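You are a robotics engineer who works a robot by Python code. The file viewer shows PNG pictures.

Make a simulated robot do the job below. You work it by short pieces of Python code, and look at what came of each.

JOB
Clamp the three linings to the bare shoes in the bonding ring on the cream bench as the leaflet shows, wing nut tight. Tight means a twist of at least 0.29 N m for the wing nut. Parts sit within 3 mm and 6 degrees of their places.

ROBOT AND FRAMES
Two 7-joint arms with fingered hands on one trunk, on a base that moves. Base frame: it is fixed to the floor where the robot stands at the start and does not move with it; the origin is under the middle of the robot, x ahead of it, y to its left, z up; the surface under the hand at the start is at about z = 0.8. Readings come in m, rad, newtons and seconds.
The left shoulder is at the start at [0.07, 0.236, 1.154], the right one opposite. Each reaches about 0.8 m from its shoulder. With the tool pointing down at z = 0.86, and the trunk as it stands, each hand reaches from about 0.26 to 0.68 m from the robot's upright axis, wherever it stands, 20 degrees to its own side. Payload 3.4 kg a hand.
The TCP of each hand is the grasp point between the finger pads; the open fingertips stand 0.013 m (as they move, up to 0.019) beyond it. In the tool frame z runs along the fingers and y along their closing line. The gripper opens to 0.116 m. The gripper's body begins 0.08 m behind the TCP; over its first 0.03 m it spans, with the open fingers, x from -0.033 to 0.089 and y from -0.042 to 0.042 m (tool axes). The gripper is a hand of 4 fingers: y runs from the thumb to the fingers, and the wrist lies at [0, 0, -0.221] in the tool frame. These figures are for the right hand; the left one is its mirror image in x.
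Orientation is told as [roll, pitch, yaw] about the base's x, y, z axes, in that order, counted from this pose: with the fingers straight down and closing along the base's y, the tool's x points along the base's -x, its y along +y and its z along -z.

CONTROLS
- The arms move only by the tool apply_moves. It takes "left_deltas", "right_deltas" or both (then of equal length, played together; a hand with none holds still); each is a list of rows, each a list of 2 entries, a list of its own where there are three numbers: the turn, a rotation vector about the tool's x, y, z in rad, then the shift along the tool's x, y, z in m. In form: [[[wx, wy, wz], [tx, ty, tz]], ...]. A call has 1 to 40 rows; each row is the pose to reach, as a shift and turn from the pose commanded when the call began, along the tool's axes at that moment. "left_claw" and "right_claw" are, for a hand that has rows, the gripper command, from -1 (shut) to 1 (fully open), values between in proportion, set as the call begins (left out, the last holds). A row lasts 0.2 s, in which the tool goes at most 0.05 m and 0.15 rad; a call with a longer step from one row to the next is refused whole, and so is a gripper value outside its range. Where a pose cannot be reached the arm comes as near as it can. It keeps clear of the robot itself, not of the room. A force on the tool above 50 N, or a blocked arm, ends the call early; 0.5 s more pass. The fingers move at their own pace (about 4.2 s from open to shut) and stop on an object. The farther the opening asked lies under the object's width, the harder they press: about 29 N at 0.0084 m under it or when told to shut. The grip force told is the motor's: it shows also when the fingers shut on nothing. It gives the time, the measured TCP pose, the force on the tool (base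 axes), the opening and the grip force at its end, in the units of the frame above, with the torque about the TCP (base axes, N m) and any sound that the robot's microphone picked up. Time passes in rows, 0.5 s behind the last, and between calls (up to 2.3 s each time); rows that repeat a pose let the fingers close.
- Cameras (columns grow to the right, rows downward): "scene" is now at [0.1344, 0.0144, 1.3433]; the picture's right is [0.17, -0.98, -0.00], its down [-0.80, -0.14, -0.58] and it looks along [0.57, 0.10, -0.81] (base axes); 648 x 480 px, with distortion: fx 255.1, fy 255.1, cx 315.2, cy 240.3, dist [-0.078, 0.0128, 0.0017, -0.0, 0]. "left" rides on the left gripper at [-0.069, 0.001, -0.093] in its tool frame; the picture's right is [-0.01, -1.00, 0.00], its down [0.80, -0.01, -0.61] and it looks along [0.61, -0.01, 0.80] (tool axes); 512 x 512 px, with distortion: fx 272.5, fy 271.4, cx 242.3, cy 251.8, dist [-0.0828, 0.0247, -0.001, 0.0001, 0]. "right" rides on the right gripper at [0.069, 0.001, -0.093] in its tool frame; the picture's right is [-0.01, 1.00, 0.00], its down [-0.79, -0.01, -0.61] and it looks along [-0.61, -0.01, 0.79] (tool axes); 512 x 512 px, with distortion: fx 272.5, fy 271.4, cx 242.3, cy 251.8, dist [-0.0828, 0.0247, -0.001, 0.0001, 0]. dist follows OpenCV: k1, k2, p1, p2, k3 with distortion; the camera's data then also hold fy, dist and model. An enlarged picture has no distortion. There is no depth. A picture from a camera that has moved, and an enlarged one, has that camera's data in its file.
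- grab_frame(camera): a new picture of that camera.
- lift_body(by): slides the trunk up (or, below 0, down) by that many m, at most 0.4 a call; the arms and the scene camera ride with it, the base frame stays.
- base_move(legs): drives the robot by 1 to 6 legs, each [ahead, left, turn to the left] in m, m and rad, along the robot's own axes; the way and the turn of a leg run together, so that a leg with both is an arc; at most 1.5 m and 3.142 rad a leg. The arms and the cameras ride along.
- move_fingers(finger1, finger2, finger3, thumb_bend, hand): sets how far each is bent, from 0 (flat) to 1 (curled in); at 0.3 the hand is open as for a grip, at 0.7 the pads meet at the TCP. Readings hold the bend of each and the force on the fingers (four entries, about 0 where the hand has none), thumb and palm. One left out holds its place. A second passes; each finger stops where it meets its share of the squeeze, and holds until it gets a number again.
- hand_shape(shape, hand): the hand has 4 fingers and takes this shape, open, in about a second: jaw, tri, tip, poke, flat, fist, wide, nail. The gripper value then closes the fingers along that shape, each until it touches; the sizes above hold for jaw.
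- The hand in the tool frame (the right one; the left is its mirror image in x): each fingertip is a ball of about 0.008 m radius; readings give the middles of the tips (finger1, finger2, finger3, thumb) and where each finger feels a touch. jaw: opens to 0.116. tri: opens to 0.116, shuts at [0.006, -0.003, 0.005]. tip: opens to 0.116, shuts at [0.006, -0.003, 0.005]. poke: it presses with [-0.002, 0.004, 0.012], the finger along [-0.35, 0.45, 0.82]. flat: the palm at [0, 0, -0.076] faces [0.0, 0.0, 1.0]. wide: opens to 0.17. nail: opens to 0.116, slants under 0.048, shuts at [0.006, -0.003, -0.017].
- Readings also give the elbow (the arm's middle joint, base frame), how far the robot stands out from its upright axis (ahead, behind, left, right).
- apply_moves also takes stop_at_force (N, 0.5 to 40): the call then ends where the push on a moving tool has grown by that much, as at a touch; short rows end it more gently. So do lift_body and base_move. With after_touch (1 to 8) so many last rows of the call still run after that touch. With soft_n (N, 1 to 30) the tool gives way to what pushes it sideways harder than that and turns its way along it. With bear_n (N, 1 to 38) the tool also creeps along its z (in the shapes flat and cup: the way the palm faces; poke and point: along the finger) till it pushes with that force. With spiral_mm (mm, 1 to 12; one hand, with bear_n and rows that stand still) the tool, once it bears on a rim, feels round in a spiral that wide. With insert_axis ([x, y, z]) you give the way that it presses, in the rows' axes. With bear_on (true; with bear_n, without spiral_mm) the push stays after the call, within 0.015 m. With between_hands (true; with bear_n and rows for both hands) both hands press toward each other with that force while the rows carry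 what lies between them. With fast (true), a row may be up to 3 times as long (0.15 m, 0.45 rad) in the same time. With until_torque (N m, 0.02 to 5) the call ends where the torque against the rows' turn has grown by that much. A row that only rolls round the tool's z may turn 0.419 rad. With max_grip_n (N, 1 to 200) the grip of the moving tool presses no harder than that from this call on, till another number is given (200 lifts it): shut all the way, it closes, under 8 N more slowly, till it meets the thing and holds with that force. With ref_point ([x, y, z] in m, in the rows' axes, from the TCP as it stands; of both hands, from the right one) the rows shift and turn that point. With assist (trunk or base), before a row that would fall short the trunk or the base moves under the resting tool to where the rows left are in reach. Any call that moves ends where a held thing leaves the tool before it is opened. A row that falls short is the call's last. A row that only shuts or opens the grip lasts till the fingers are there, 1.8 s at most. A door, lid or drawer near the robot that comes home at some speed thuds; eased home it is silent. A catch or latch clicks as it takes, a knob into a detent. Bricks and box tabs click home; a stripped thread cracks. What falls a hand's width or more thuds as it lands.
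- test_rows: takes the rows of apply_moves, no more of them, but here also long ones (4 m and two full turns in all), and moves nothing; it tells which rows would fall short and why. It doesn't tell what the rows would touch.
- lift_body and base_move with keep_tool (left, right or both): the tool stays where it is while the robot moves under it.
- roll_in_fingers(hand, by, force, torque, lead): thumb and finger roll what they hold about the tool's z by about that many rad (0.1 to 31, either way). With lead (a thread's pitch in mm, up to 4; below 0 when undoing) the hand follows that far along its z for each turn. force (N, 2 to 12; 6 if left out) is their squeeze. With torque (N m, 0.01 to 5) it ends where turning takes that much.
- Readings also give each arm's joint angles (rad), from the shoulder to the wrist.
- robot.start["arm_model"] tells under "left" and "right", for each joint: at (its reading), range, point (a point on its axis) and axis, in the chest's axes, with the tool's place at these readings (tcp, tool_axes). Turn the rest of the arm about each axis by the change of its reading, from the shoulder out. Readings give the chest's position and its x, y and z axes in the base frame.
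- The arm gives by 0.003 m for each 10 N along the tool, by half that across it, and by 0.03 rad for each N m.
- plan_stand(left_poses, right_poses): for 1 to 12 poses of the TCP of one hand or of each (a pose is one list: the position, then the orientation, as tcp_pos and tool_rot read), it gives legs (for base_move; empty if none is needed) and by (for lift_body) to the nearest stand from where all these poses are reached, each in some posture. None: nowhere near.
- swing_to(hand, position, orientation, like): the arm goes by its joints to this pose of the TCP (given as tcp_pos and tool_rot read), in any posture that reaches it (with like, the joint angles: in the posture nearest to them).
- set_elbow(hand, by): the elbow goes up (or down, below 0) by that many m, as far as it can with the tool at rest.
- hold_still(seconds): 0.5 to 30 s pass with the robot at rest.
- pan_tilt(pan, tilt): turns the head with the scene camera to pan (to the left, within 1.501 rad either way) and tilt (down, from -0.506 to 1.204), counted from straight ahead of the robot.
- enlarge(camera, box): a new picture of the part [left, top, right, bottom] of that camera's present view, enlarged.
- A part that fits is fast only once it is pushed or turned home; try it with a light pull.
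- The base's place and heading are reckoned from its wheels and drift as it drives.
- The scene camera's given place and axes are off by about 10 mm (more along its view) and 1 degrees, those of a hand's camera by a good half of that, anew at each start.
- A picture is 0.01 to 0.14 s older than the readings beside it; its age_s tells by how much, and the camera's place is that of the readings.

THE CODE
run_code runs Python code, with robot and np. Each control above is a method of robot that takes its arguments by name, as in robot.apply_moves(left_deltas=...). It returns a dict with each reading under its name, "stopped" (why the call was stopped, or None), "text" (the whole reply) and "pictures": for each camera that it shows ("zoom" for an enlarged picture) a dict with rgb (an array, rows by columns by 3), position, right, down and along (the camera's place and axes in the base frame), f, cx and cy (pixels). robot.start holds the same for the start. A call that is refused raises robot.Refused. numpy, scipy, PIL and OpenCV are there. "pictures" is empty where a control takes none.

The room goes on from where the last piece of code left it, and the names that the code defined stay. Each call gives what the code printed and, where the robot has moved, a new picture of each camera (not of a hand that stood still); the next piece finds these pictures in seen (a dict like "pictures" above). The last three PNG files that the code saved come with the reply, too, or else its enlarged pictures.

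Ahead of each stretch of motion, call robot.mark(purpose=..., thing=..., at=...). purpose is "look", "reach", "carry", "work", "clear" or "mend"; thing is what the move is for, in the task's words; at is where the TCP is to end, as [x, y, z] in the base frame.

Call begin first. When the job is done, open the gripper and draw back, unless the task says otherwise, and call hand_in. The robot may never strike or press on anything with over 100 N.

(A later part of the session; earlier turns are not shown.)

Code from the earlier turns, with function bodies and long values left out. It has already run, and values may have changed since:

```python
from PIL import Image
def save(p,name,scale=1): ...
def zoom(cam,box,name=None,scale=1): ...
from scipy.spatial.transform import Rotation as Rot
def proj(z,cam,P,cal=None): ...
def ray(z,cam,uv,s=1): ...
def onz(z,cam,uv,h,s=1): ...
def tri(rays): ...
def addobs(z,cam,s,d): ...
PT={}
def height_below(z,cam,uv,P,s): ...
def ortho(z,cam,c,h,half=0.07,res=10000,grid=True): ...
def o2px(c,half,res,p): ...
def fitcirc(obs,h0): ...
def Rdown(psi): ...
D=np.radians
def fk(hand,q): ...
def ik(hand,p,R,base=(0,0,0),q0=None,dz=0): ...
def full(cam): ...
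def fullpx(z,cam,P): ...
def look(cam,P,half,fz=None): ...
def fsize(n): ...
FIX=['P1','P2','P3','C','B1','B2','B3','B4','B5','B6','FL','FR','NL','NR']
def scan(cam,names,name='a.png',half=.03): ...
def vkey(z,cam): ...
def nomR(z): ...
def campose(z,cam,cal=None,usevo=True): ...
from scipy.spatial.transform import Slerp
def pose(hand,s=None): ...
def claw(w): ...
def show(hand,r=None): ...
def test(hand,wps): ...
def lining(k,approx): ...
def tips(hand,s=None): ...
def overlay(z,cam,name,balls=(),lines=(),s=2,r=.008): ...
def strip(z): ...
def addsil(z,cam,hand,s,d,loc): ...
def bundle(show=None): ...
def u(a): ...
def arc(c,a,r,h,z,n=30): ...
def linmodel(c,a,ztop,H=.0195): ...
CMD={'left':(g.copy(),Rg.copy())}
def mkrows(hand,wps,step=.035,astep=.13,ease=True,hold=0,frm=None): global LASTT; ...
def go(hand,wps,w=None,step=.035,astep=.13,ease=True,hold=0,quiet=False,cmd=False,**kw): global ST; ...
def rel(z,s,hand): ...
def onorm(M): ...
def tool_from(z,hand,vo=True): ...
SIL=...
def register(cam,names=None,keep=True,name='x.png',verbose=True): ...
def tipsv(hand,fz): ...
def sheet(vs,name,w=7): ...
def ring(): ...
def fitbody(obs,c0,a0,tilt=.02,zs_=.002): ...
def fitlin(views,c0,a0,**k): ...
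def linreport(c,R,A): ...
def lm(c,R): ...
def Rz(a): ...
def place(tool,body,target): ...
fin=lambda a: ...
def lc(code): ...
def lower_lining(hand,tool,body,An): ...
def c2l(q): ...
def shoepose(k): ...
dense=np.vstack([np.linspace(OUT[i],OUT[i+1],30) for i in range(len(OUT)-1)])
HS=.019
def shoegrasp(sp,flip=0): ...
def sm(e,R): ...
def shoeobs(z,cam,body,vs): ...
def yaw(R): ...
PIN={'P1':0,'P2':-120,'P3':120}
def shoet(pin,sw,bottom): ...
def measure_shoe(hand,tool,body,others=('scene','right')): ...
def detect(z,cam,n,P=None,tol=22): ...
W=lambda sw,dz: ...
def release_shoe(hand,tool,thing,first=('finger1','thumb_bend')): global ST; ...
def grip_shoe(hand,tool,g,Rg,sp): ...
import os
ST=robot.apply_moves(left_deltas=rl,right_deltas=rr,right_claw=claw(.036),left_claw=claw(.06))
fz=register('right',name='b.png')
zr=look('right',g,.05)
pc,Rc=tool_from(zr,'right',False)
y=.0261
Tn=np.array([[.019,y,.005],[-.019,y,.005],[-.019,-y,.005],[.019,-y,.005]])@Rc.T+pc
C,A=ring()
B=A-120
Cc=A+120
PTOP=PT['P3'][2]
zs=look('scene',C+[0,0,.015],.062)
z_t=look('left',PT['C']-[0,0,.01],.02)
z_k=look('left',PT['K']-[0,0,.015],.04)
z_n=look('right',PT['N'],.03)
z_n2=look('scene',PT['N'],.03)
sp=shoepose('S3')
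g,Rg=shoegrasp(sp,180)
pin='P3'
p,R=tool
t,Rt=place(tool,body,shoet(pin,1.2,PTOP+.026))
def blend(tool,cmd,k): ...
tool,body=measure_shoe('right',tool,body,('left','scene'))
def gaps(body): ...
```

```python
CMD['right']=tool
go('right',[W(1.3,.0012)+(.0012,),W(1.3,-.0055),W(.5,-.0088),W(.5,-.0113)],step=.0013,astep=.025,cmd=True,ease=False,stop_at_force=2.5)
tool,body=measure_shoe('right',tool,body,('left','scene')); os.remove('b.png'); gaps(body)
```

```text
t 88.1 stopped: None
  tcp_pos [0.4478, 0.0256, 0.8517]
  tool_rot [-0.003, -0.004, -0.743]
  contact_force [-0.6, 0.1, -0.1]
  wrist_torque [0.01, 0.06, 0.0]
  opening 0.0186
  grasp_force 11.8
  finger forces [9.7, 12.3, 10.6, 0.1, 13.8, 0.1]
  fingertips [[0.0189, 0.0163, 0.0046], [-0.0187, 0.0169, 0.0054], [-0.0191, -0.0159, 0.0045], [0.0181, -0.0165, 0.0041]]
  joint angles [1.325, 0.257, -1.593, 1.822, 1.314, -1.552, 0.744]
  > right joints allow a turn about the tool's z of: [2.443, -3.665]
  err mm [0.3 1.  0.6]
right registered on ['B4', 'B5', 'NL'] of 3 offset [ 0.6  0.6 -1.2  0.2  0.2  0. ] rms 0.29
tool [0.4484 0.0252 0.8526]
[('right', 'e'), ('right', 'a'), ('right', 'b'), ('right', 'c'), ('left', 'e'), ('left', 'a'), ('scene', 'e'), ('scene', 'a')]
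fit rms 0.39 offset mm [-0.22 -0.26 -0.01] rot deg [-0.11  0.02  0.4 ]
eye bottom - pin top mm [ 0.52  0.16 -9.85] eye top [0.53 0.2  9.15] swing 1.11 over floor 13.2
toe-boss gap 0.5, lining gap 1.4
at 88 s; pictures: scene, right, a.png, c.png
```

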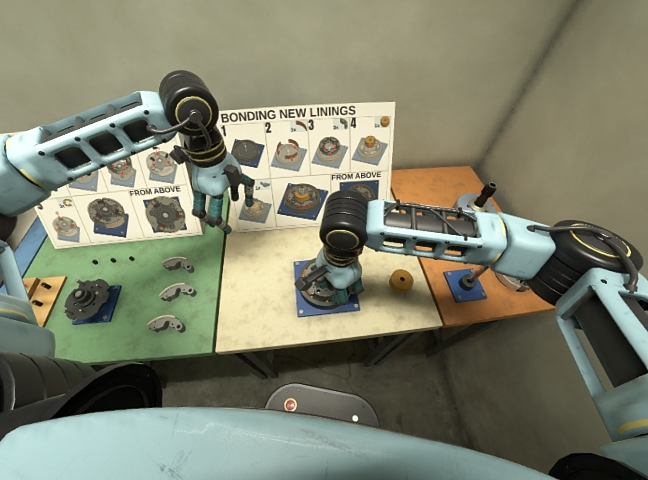

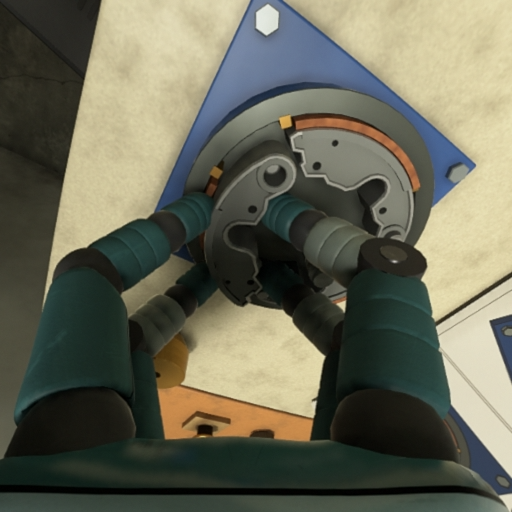

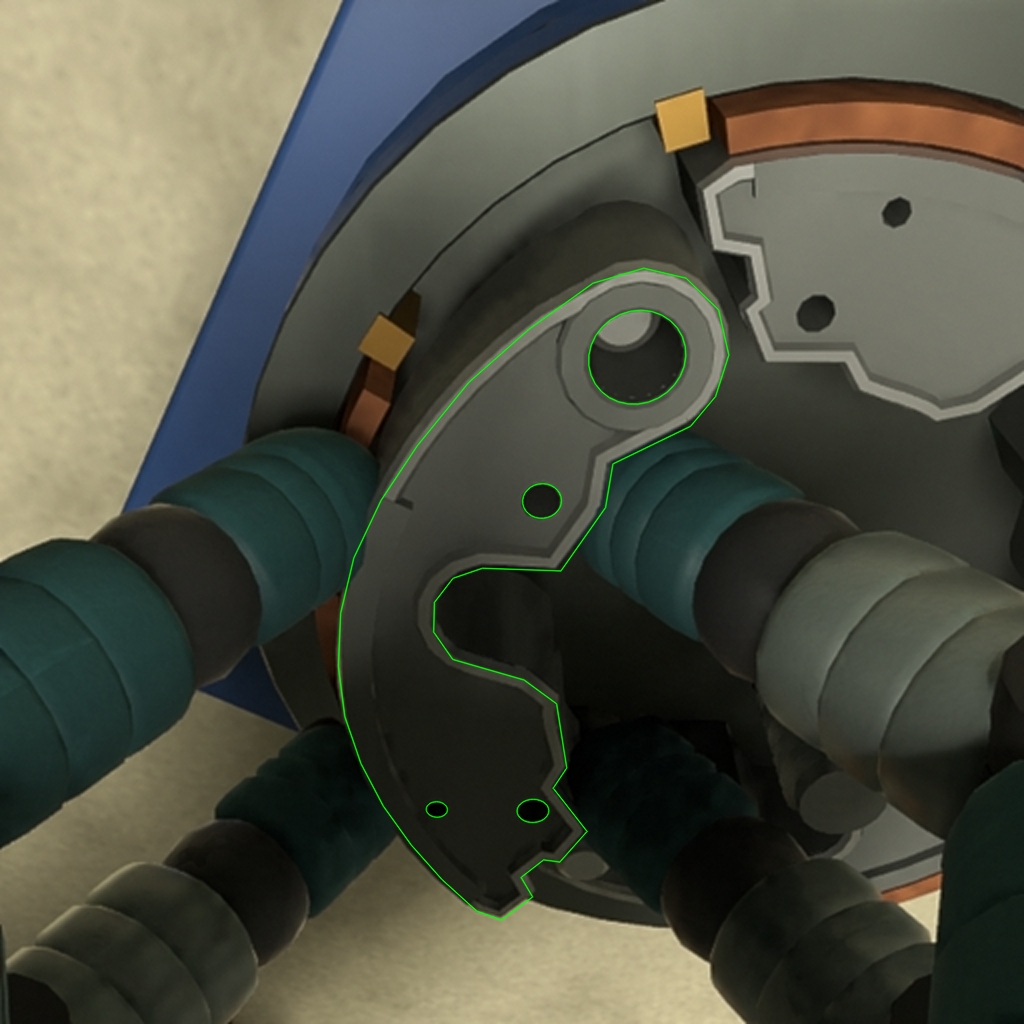

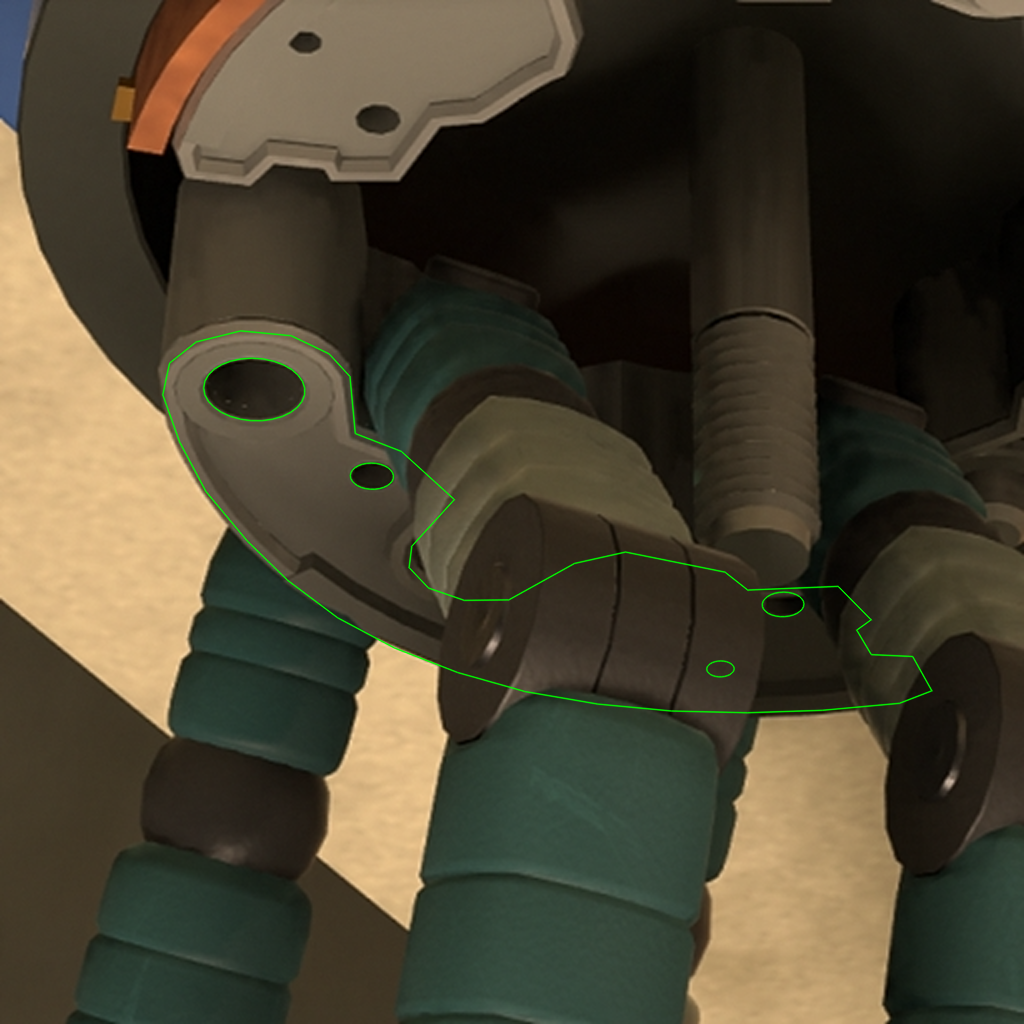

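```python
release_shoe('right',tool,'third bare shoe'); os.remove('d.png')
fz=register('right',FIX,keep=False); tool=tool_from(fz,'right')
fb=shoet(pin,0,C[2])
zr=look('right',tool[0]-[0,0,.012],.05); overlay(zr,'right','a.png',lines=sm(*fb))
fl=register('left',keep=False); zl=look('left',C+[0,0,.015],.062); overlay(zl,'left','c.png',lines=fin(B)[:1]+sm(*fb));
```

```text
[0.64, 0.64, 0.64, 0.64]
[0.59, 0.64, 0.64, 0.58] [0.1, 5.0, 5.7, 0.0, 0.0, 0.0] [[0.0195, 0.0237, 0.0038], [-0.0191, 0.0172, 0.0038], [-0.019, -0.0167, 0.0041], [0.0178, -0.0242, 0.0044]]
t 89.6 stopped: None
  tcp_pos [0.448, 0.0251, 0.8514]
  tool_rot [-0.003, -0.005, -0.743]
  contact_force [-1.1, 0.0, 0.6]
  wrist_torque [-0.01, 0.01, 0.0]
  opening 0.0286
  grasp_force 0.0
  finger forces [0.0, 0.0, 0.7, 0.1, 0.1, 0.1]
  fingertips [[0.0195, 0.0237, 0.0038], [-0.0195, 0.018, 0.0052], [-0.0188, -0.0178, 0.0036], [0.0178, -0.0242, 0.0044]]
  joint angles [1.325, 0.258, -1.593, 1.822, 1.314, -1.552, 0.742]
  > right joints allow a turn about the tool's z of: [2.443, -3.665]
  err mm [-0.4 -0.1 -1.2]
right registered on ['P3', 'B4', 'B5', 'FL', 'NL'] of 5 offset [ 0.5  0.4 -0.9  0.3  0.7 -0.6] rms 0.25
left registered on ['B1', 'B6', 'FL', 'FR', 'NL'] of 5 offset [-0.5  0.4  0.7 -0.5 -1.4  0.9] rms 0.42
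at 90 s; pictures: scene, right, a.png, c.png
```

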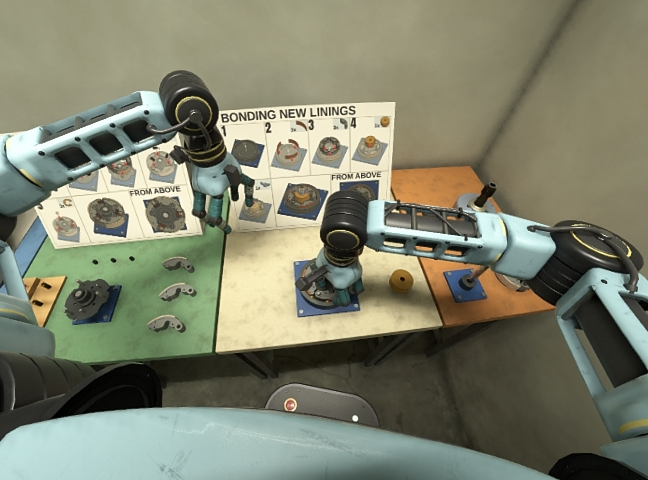

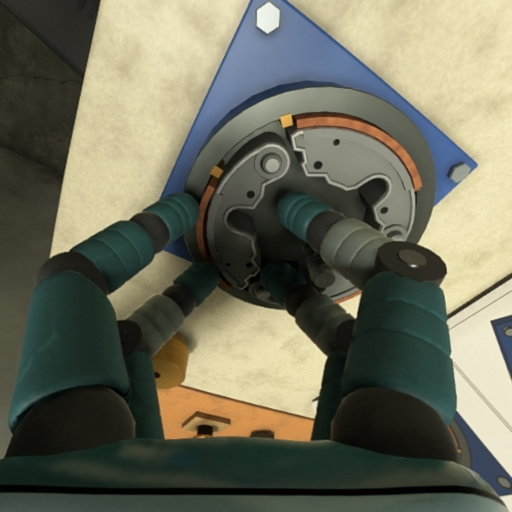

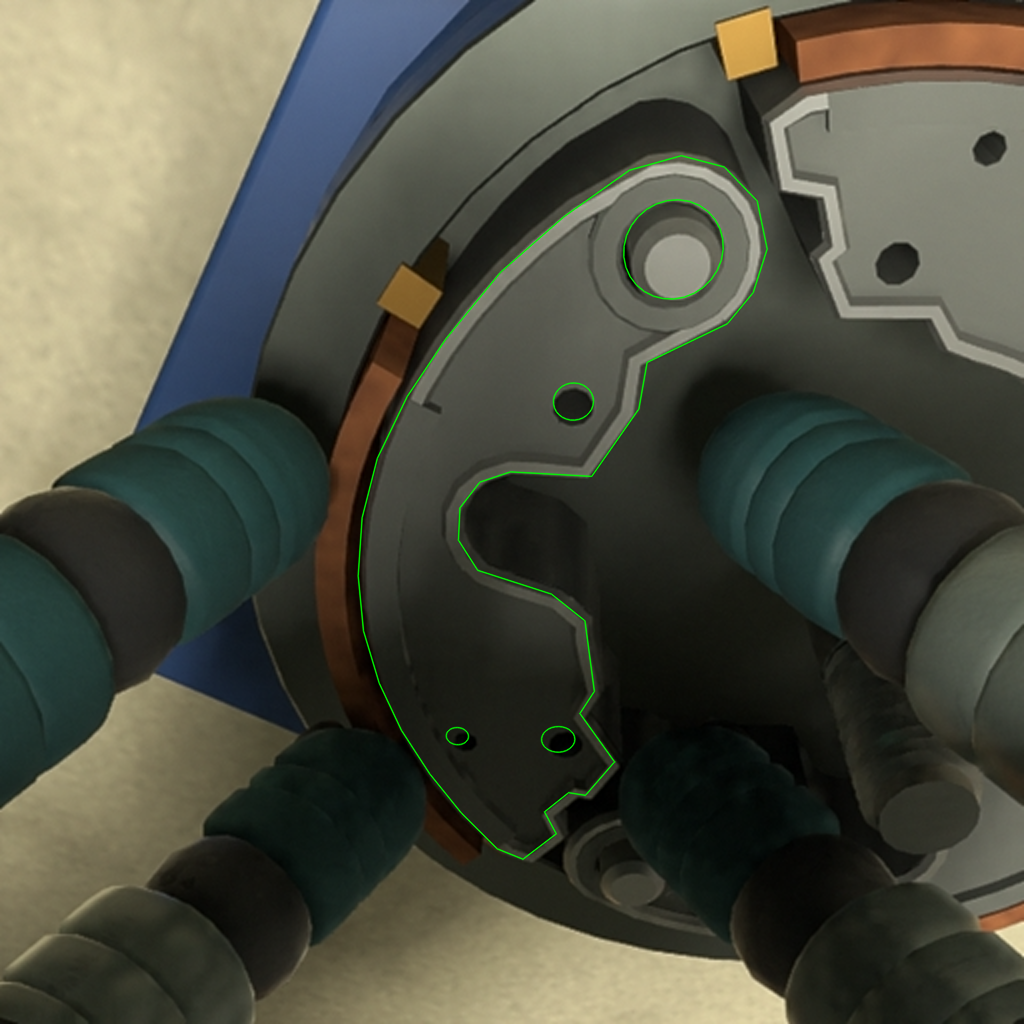

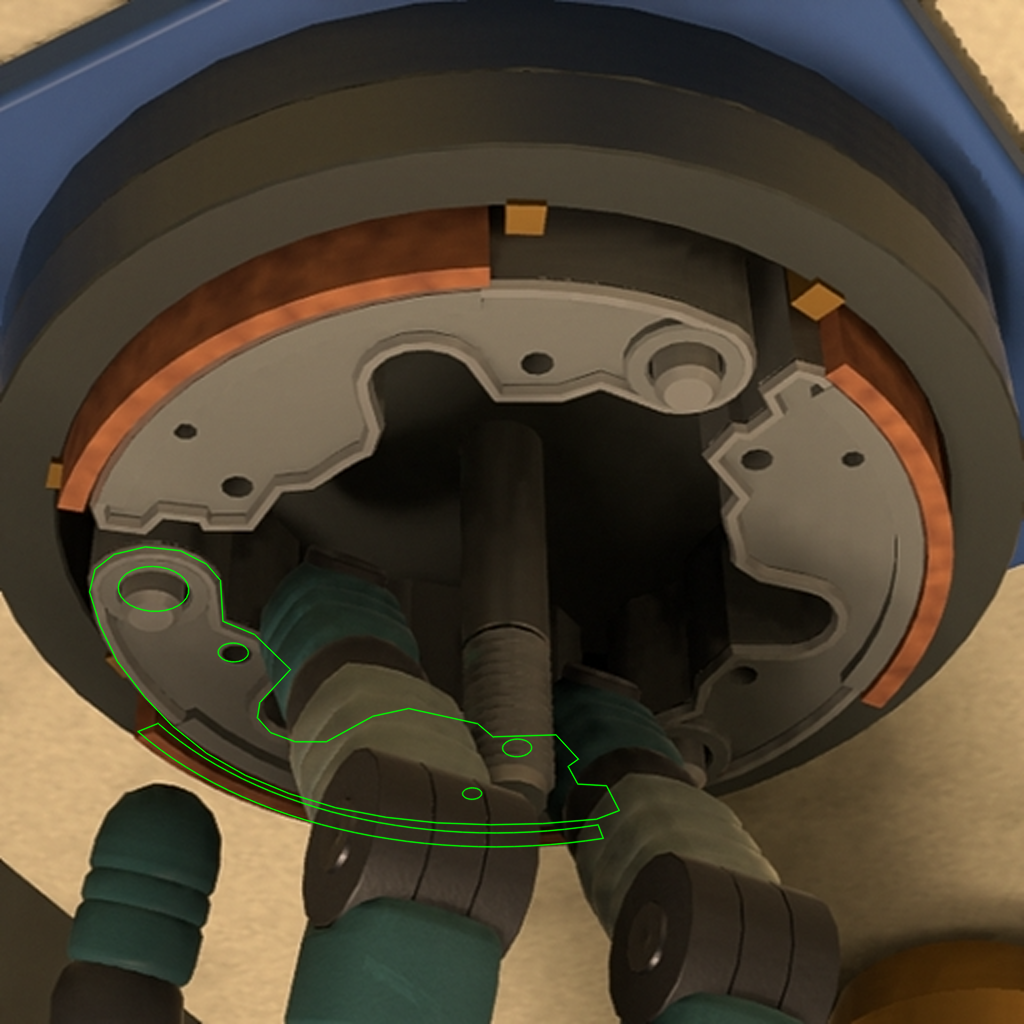

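```python
K=PT['K'].copy(); g=K+[0,0,.0005]; Rg=Rdown(D(-43)); p3,R3=tool
CMD['right']=tool
go('right',[(p3+[0,0,.022],None,.02),(p3+[0,0,.04],None,.02)],cmd=True,ease=False,quiet=True) if False else None
robot.mark(purpose='reach',thing='cone',at=g.tolist())
go('right',[(p3+[0,0,.022],None,.02),(p3+[0,0,.043],None,.02),(g+[-.01,.025,.055],Rg),(g+[0,0,.025],Rg,.02)],cmd=True,w=.056)
fz=register('right',FIX+['K'],keep=False); p,R=tool_from(fz,'right'); print(p)
RK=.0257
def km(c,R=np.eye(3)): return [arc(np.zeros(3),0,r,180,z,60)@R.T+c for r,z in((.0056,0),(RK-.001,0),(RK,-.001),(RK,-.022),(.02,-.033))]
zr=look('right',g,.04); overlay(zr,'right','a.png',tipsv('right',fz),km(K))
fs=register('scene',keep=False); zs=look('scene',C+[0,0,.015],.062); overlay(zs,'scene','b.png',lines=fin(A)[:1]+fin(B)[:1]+fin(Cc)[:1]+sum([sm(*shoet(k,0,C[2]))[1:] for k in PIN],[])+[arc(C,0,RK,180,C[2]+HS,60)])
fl=register('left',keep=False); zl=look('left',K-[0,0,.015],.04); overlay(zl,'left','c.png',lines=km(K));
```

```text
t 92.2 stopped: None
  tcp_pos [0.5007, -0.1238, 0.8581]
  tool_rot [0.002, -0.003, -0.753]
  contact_force [0.0, 0.5, -0.2]
  wrist_torque [0.03, -0.03, 0.0]
  opening 0.056
  grasp_force 0.0
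  finger forces [0.0, 0.1, 0.0, 0.0, 0.1, 0.0]
  fingertips [[0.0187, 0.0362, 0.0048], [-0.0192, 0.0362, 0.0043], [-0.0188, -0.0357, 0.005], [0.0184, -0.0354, 0.0047]]
  joint angles [1.325, 0.74, -1.536, 1.965, 1.347, -1.518, 0.408]
  > right joints allow a turn about the tool's z of: [2.618, -3.316]
  err mm [-1.4 -1.1 -1.1]
right registered on ['FR', 'K'] of 2 offset [-0.2  0.2 -0.8  0.1  0.2 -0.1] rms 0.14
[ 0.5008 -0.1233  0.8588]
scene registered on ['P1', 'P2', 'P3', 'C', 'B1', 'B4', 'B5', 'FL', 'FR', 'NL', 'NR'] of 11 offset [-0.  -0.1  0.1 -0.2  0.2  0.1] rms 0.3
left registered on ['P3', 'C', 'B1', 'B6', 'FL', 'FR', 'NL'] of 7 offset [-0.5  0.6  0.7 -0.4 -1.3  0.7] rms 0.34
at 92 s; pictures: scene, right, a.png, b.png, c.png
```

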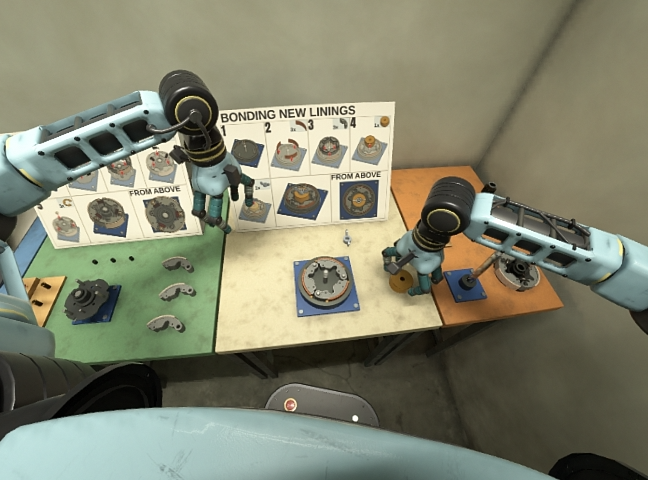

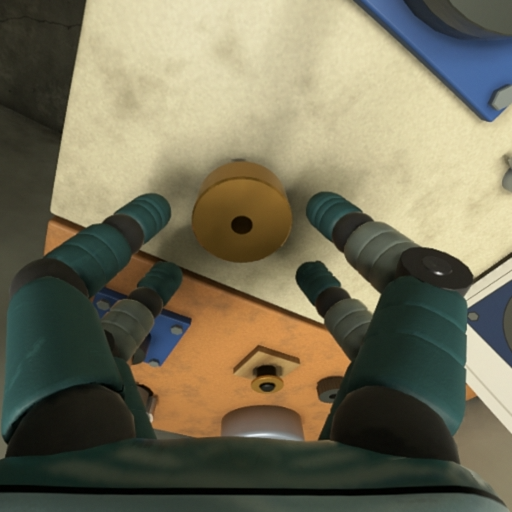

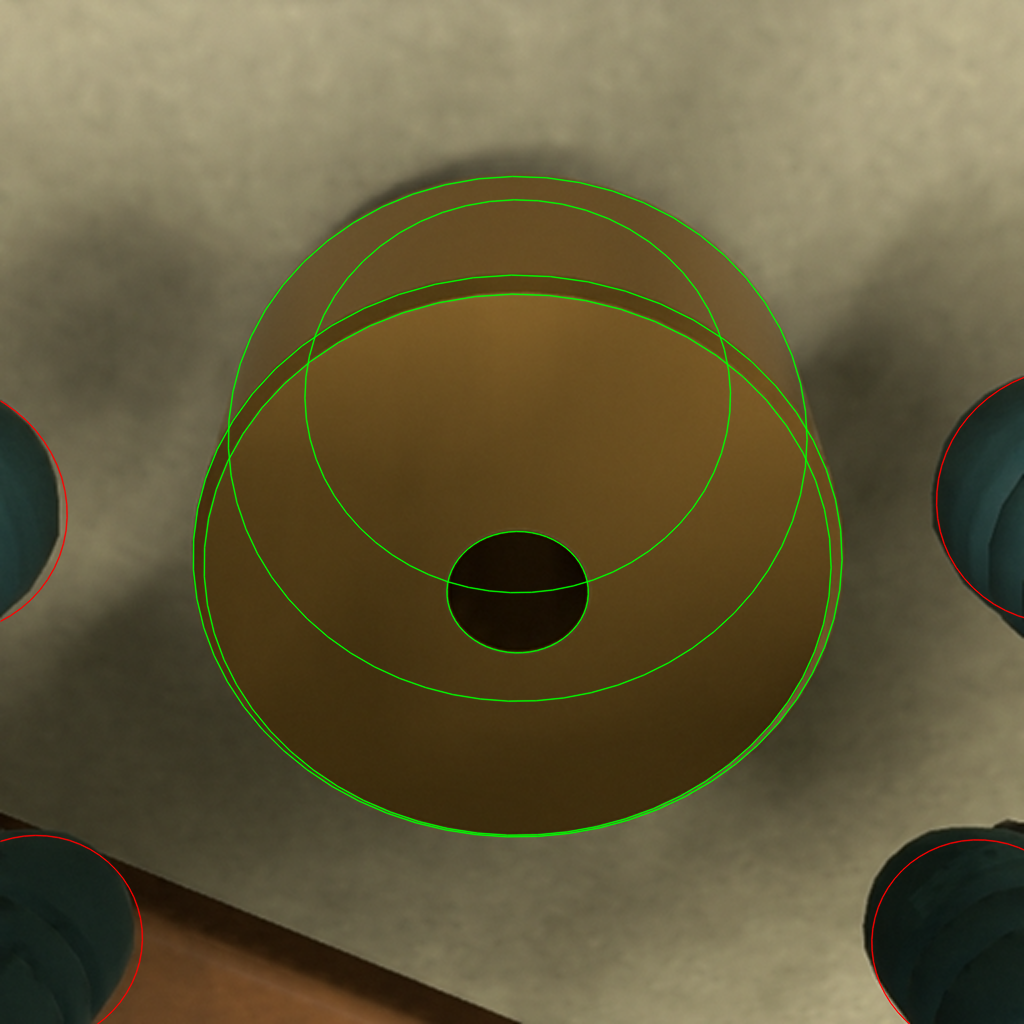

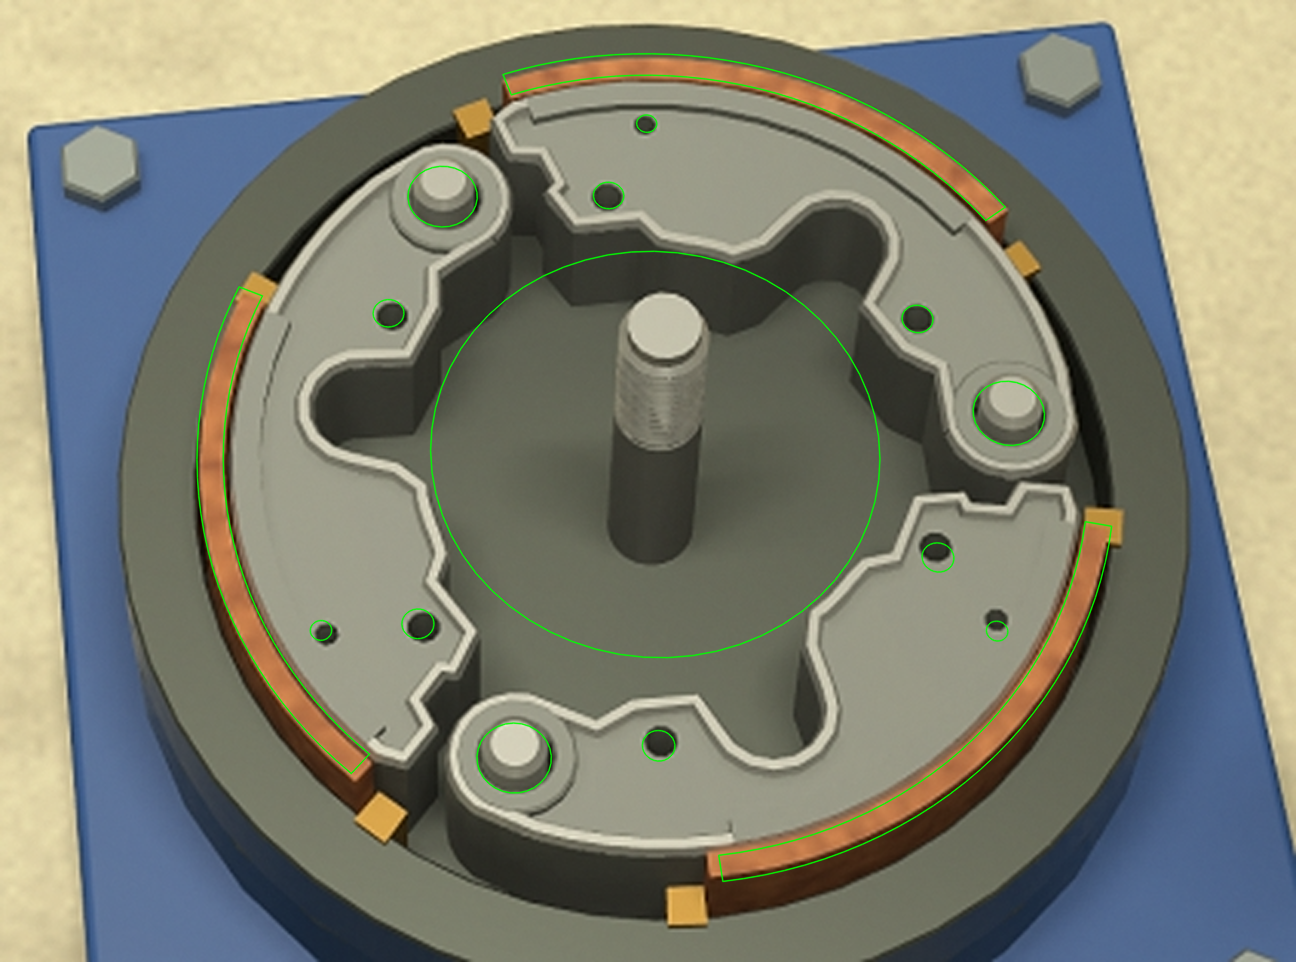

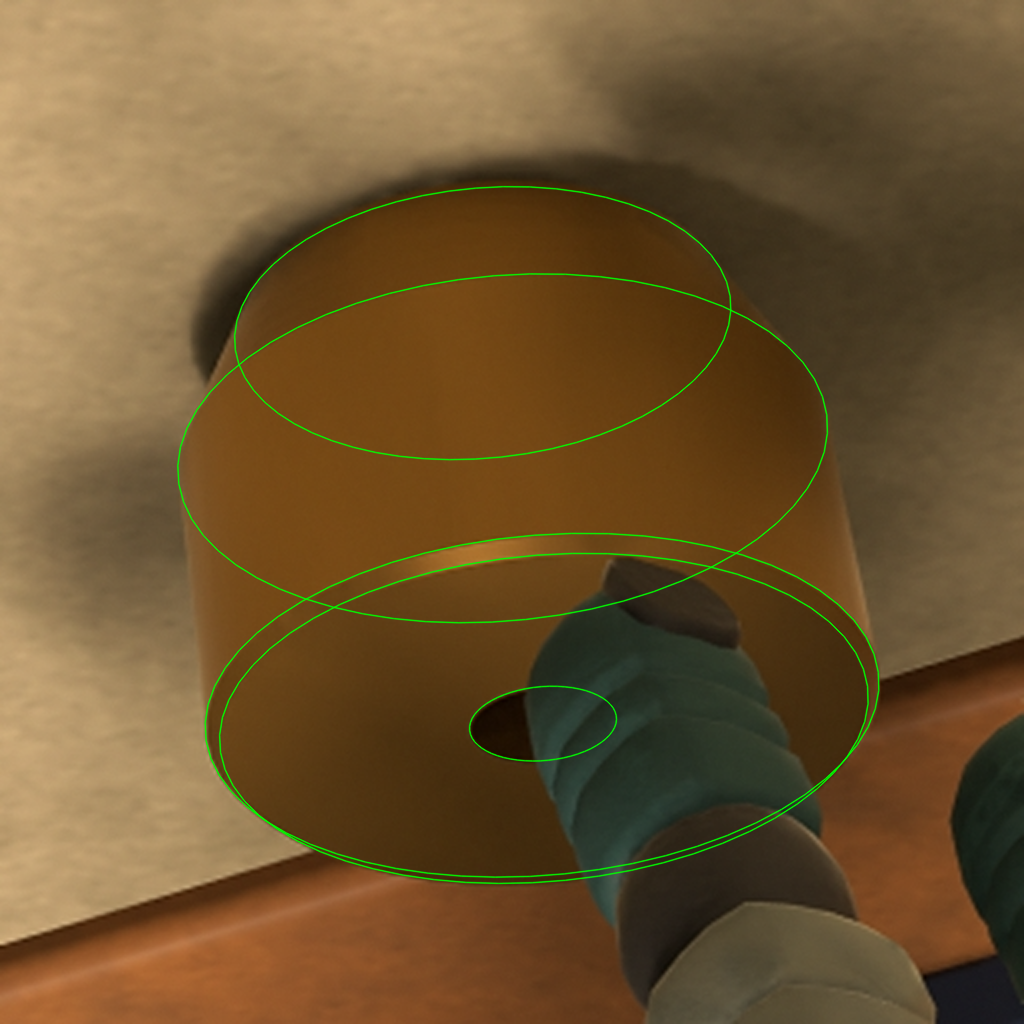

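```python
HK=.0335
CMD['right']=blend((p,R),CMD['right'],.3); g=K+[0,0,.001]
go('right',[(g+[0,0,.015],Rg),(g,Rg)],step=.008,cmd=True,stop_at_force=4,ease=False,quiet=True)
print(ST['stopped'],ST['right_tcp_pos'],ST['right_finger forces']); assert not ST['stopped']
go('right',[CMD['right']],w=0,cmd=True,max_grip_n=12)
fz=register('right',FIX,keep=False); tool=tool_from(fz,'right'); print(tool[0],ST.get('right_touch'))
zr=look('right',g,.04); q,v=detect(zr,'right','K'); print(q,K); assert q is not None and min(np.array(ST['right_finger forces'])[[0,1,2,4]])>3
body=(q,np.eye(3)); p,R=tool; STUD=PT['C'].copy()
WK=lambda dz: place(tool,body,(STUD+[0,0,HK+dz],np.eye(3)))
t,Rt=WK(.005); CMD['right']=tool
robot.mark(purpose='carry',thing='cone',at=[t[0],t[1],.855])
go('right',[(p+[0,0,.03],R,.02),(p+[-.008,.045,.088],R),(t+[0.001,-.006,.018],Rt),(t,Rt,.008)],cmd=True)
def measure_cone(tool,body):
    fz=register('right',FIX,keep=False); t2=tool_from(fz,'right'); b2=place(body,tool,t2); Z={}; rays=[]
    for c in('right','left','scene'):
        if c!='right': register(c,keep=False,verbose=False)
        Z[c]=look(c,b2[0]-[0,0,.012],.042); q,v=detect(Z[c],c,'K',b2[0])
        if q is not None: rays.append(ray(Z[c],c,proj(Z[c],c,q))); print(c,np.round((q-b2[0])*1000,2))
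    if len(rays)>1: q,e=tri(rays); print('tri',e); b2=(q,b2[1])
    for c,n in zip(Z,'abc'): overlay(Z[c],c,n+'.png',lines=km(*b2))
    print('bottom - stud top',np.round((b2[0]-HK*b2[1][:,2]-STUD)*1000,2),'top',b2[0],'axis',b2[1][:,2])
    return t2,b2
tool,body=measure_cone(tool,body)
```

```text
None [0.5009, -0.1224, 0.8332] [0.0, 0.0, 0.0, 0.1, 0.0, 0.0]
t 95.5 stopped: None
  tcp_pos [0.5011, -0.1222, 0.8329]
  tool_rot [0.002, -0.002, -0.75]
  contact_force [0.3, -0.4, -0.8]
  wrist_torque [-0.01, -0.01, 0.04]
  opening 0.0356
  grasp_force 10.2
  finger forces [7.1, 8.2, 8.2, 0.0, 6.5, 0.1]
  fingertips [[0.0194, 0.0253, 0.0046], [-0.0193, 0.0268, 0.0035], [-0.0182, -0.025, 0.0048], [0.0191, -0.0239, 0.0045]]
  joint angles [1.283, 0.726, -1.562, 1.937, 1.299, -1.477, 0.403]
  > right joints allow a turn about the tool's z of: [2.618, -3.316]
  err mm [-1.   0.5 -1.8]
no features
[ 0.5012 -0.1224  0.8333] [[0.0146, 0.0219, 0.0048], [-0.0162, 0.021, 0.0039], [-0.0163, -0.0209, 0.0046], [0.0155, -0.0191, 0.0039]]
[ 0.5015 -0.1223  0.8337] [ 0.5021 -0.1227  0.8337]
t 98.4 stopped: None
  tcp_pos [0.4708, 0.048, 0.9086]
  tool_rot [0.008, 0.003, -0.754]
  contact_force [0.5, 0.8, -6.0]
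  wrist_torque [0.03, 0.02, 0.03]
  opening 0.035
  grasp_force 11.9
  finger forces [8.9, 11.3, 11.0, 0.0, 9.7, 0.0]
  fingertips [[0.0184, 0.0235, 0.0035], [-0.0186, 0.0248, 0.0042], [-0.0182, -0.025, 0.0048], [0.0191, -0.0239, 0.0045]]
  joint angles [1.422, 0.171, -1.501, 1.709, 1.428, -1.627, 0.71]
  > right joints allow a turn about the tool's z of: [2.443, -3.665]
  err mm [ 0.4 -1.6  0.8]
right registered on ['P3', 'B4', 'FL', 'NL', 'NR'] of 6 offset [-0.1  0.8  0.2 -0.2  0.3 -0.9] rms 0.21
right [-0.17  0.03  0.  ]
bottom - stud top [0.52 0.21 6.61] top [0.4714 0.0496 0.9098] axis [ 0.0025 -0.0086  1.    ]
at 98 s; pictures: scene, right, a.png, b.png, c.png
```

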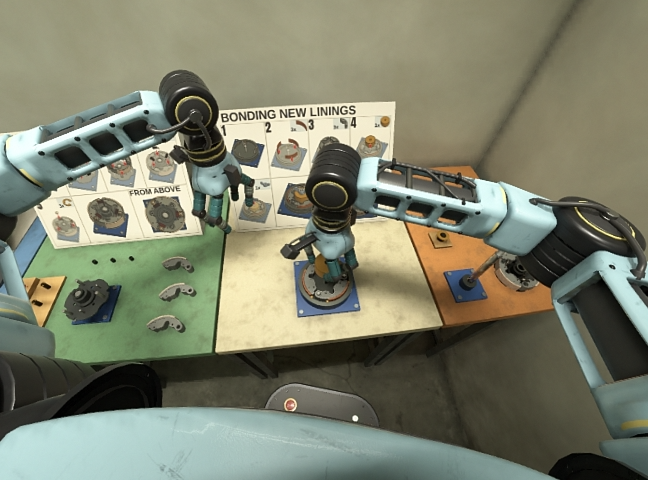

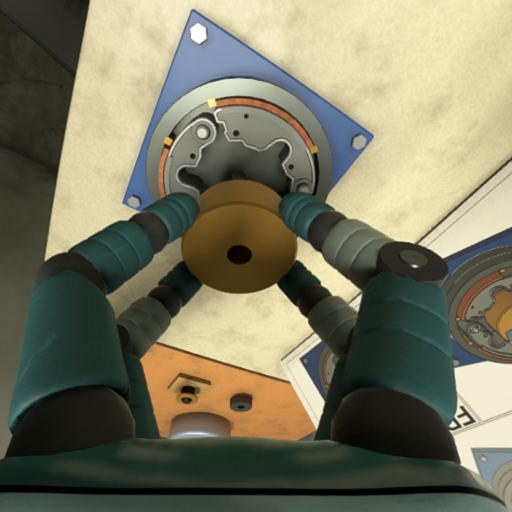

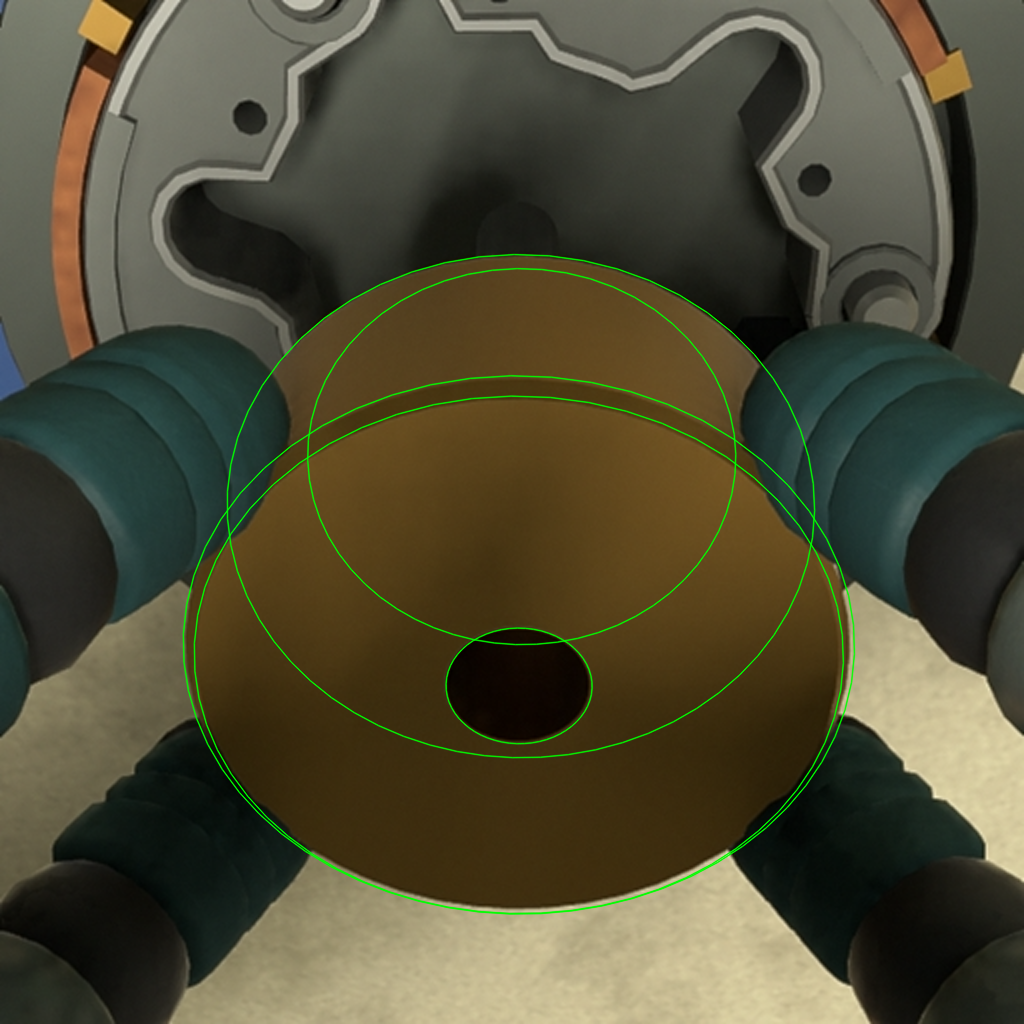

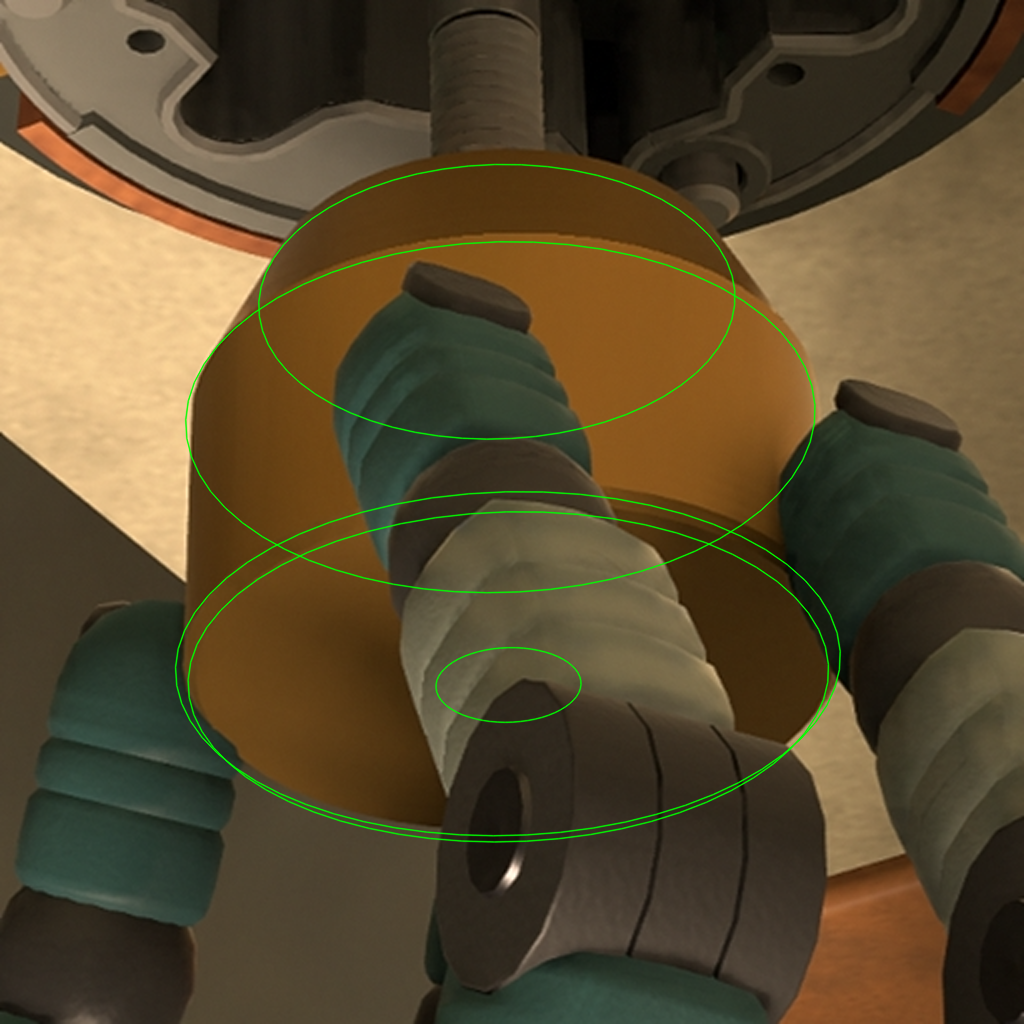

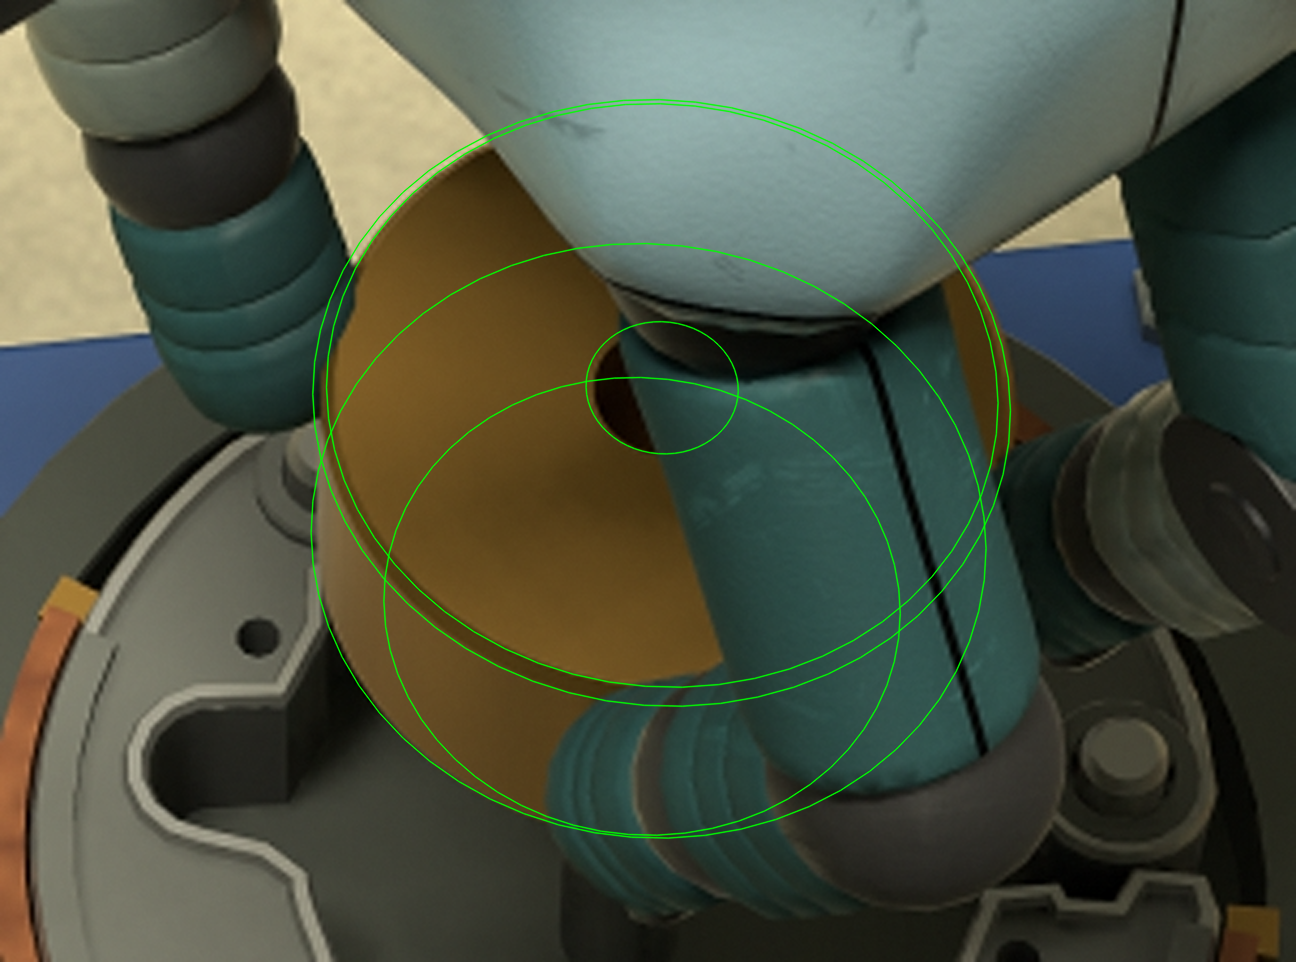

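```python
body=(body[0]+[.0004,-.0004,-.0009],body[1])
CMD['right']=blend(tool,CMD['right'],.3)
zend=C[2]-STUD[2]
go('right',[WK(.003)+(.0016,),WK(-.005)+(.0018,),WK(zend+.005)+(.0048,),WK(zend+.0003)+(.0016,)],cmd=True,ease=False,stop_at_force=3.5)
print(ST.get('right_touch'))
tool,body=measure_cone(tool,body)
```

```text
t 102.6 stopped: None
  tcp_pos [0.4708, 0.05, 0.8542]
  tool_rot [-0.002, -0.003, -0.752]
  contact_force [-1.7, 1.6, -5.0]
  wrist_torque [0.0, 0.01, 0.02]
  opening 0.035
  grasp_force 11.7
  finger forces [9.6, 11.0, 10.9, 0.1, 10.5, 0.1]
  fingertips [[0.0184, 0.0235, 0.0035], [-0.0186, 0.0248, 0.0042], [-0.0182, -0.025, 0.0048], [0.0191, -0.0239, 0.0045]]
  joint angles [1.356, 0.161, -1.593, 1.669, 1.351, -1.538, 0.696]
  > right joints allow a turn about the tool's z of: [2.618, -3.665]
  err mm [ 0.8  0.  -0.7]
[[0.0142, 0.0201, 0.004], [-0.0163, 0.0213, 0.0039], [-0.0152, -0.0205, 0.0053], [0.0156, -0.0202, 0.0039]]
right registered on ['P3', 'B4', 'FL', 'NL'] of 4 offset [ 0.4  0.7 -0.3  0.  -0.1  0. ] rms 0.23
bottom - stud top [  0.72  -0.21 -48.27] top [0.4716 0.0495 0.8549] axis [0.0028 0.0009 1.    ]
at 103 s; pictures: scene, right, a.png, b.png, c.png
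```

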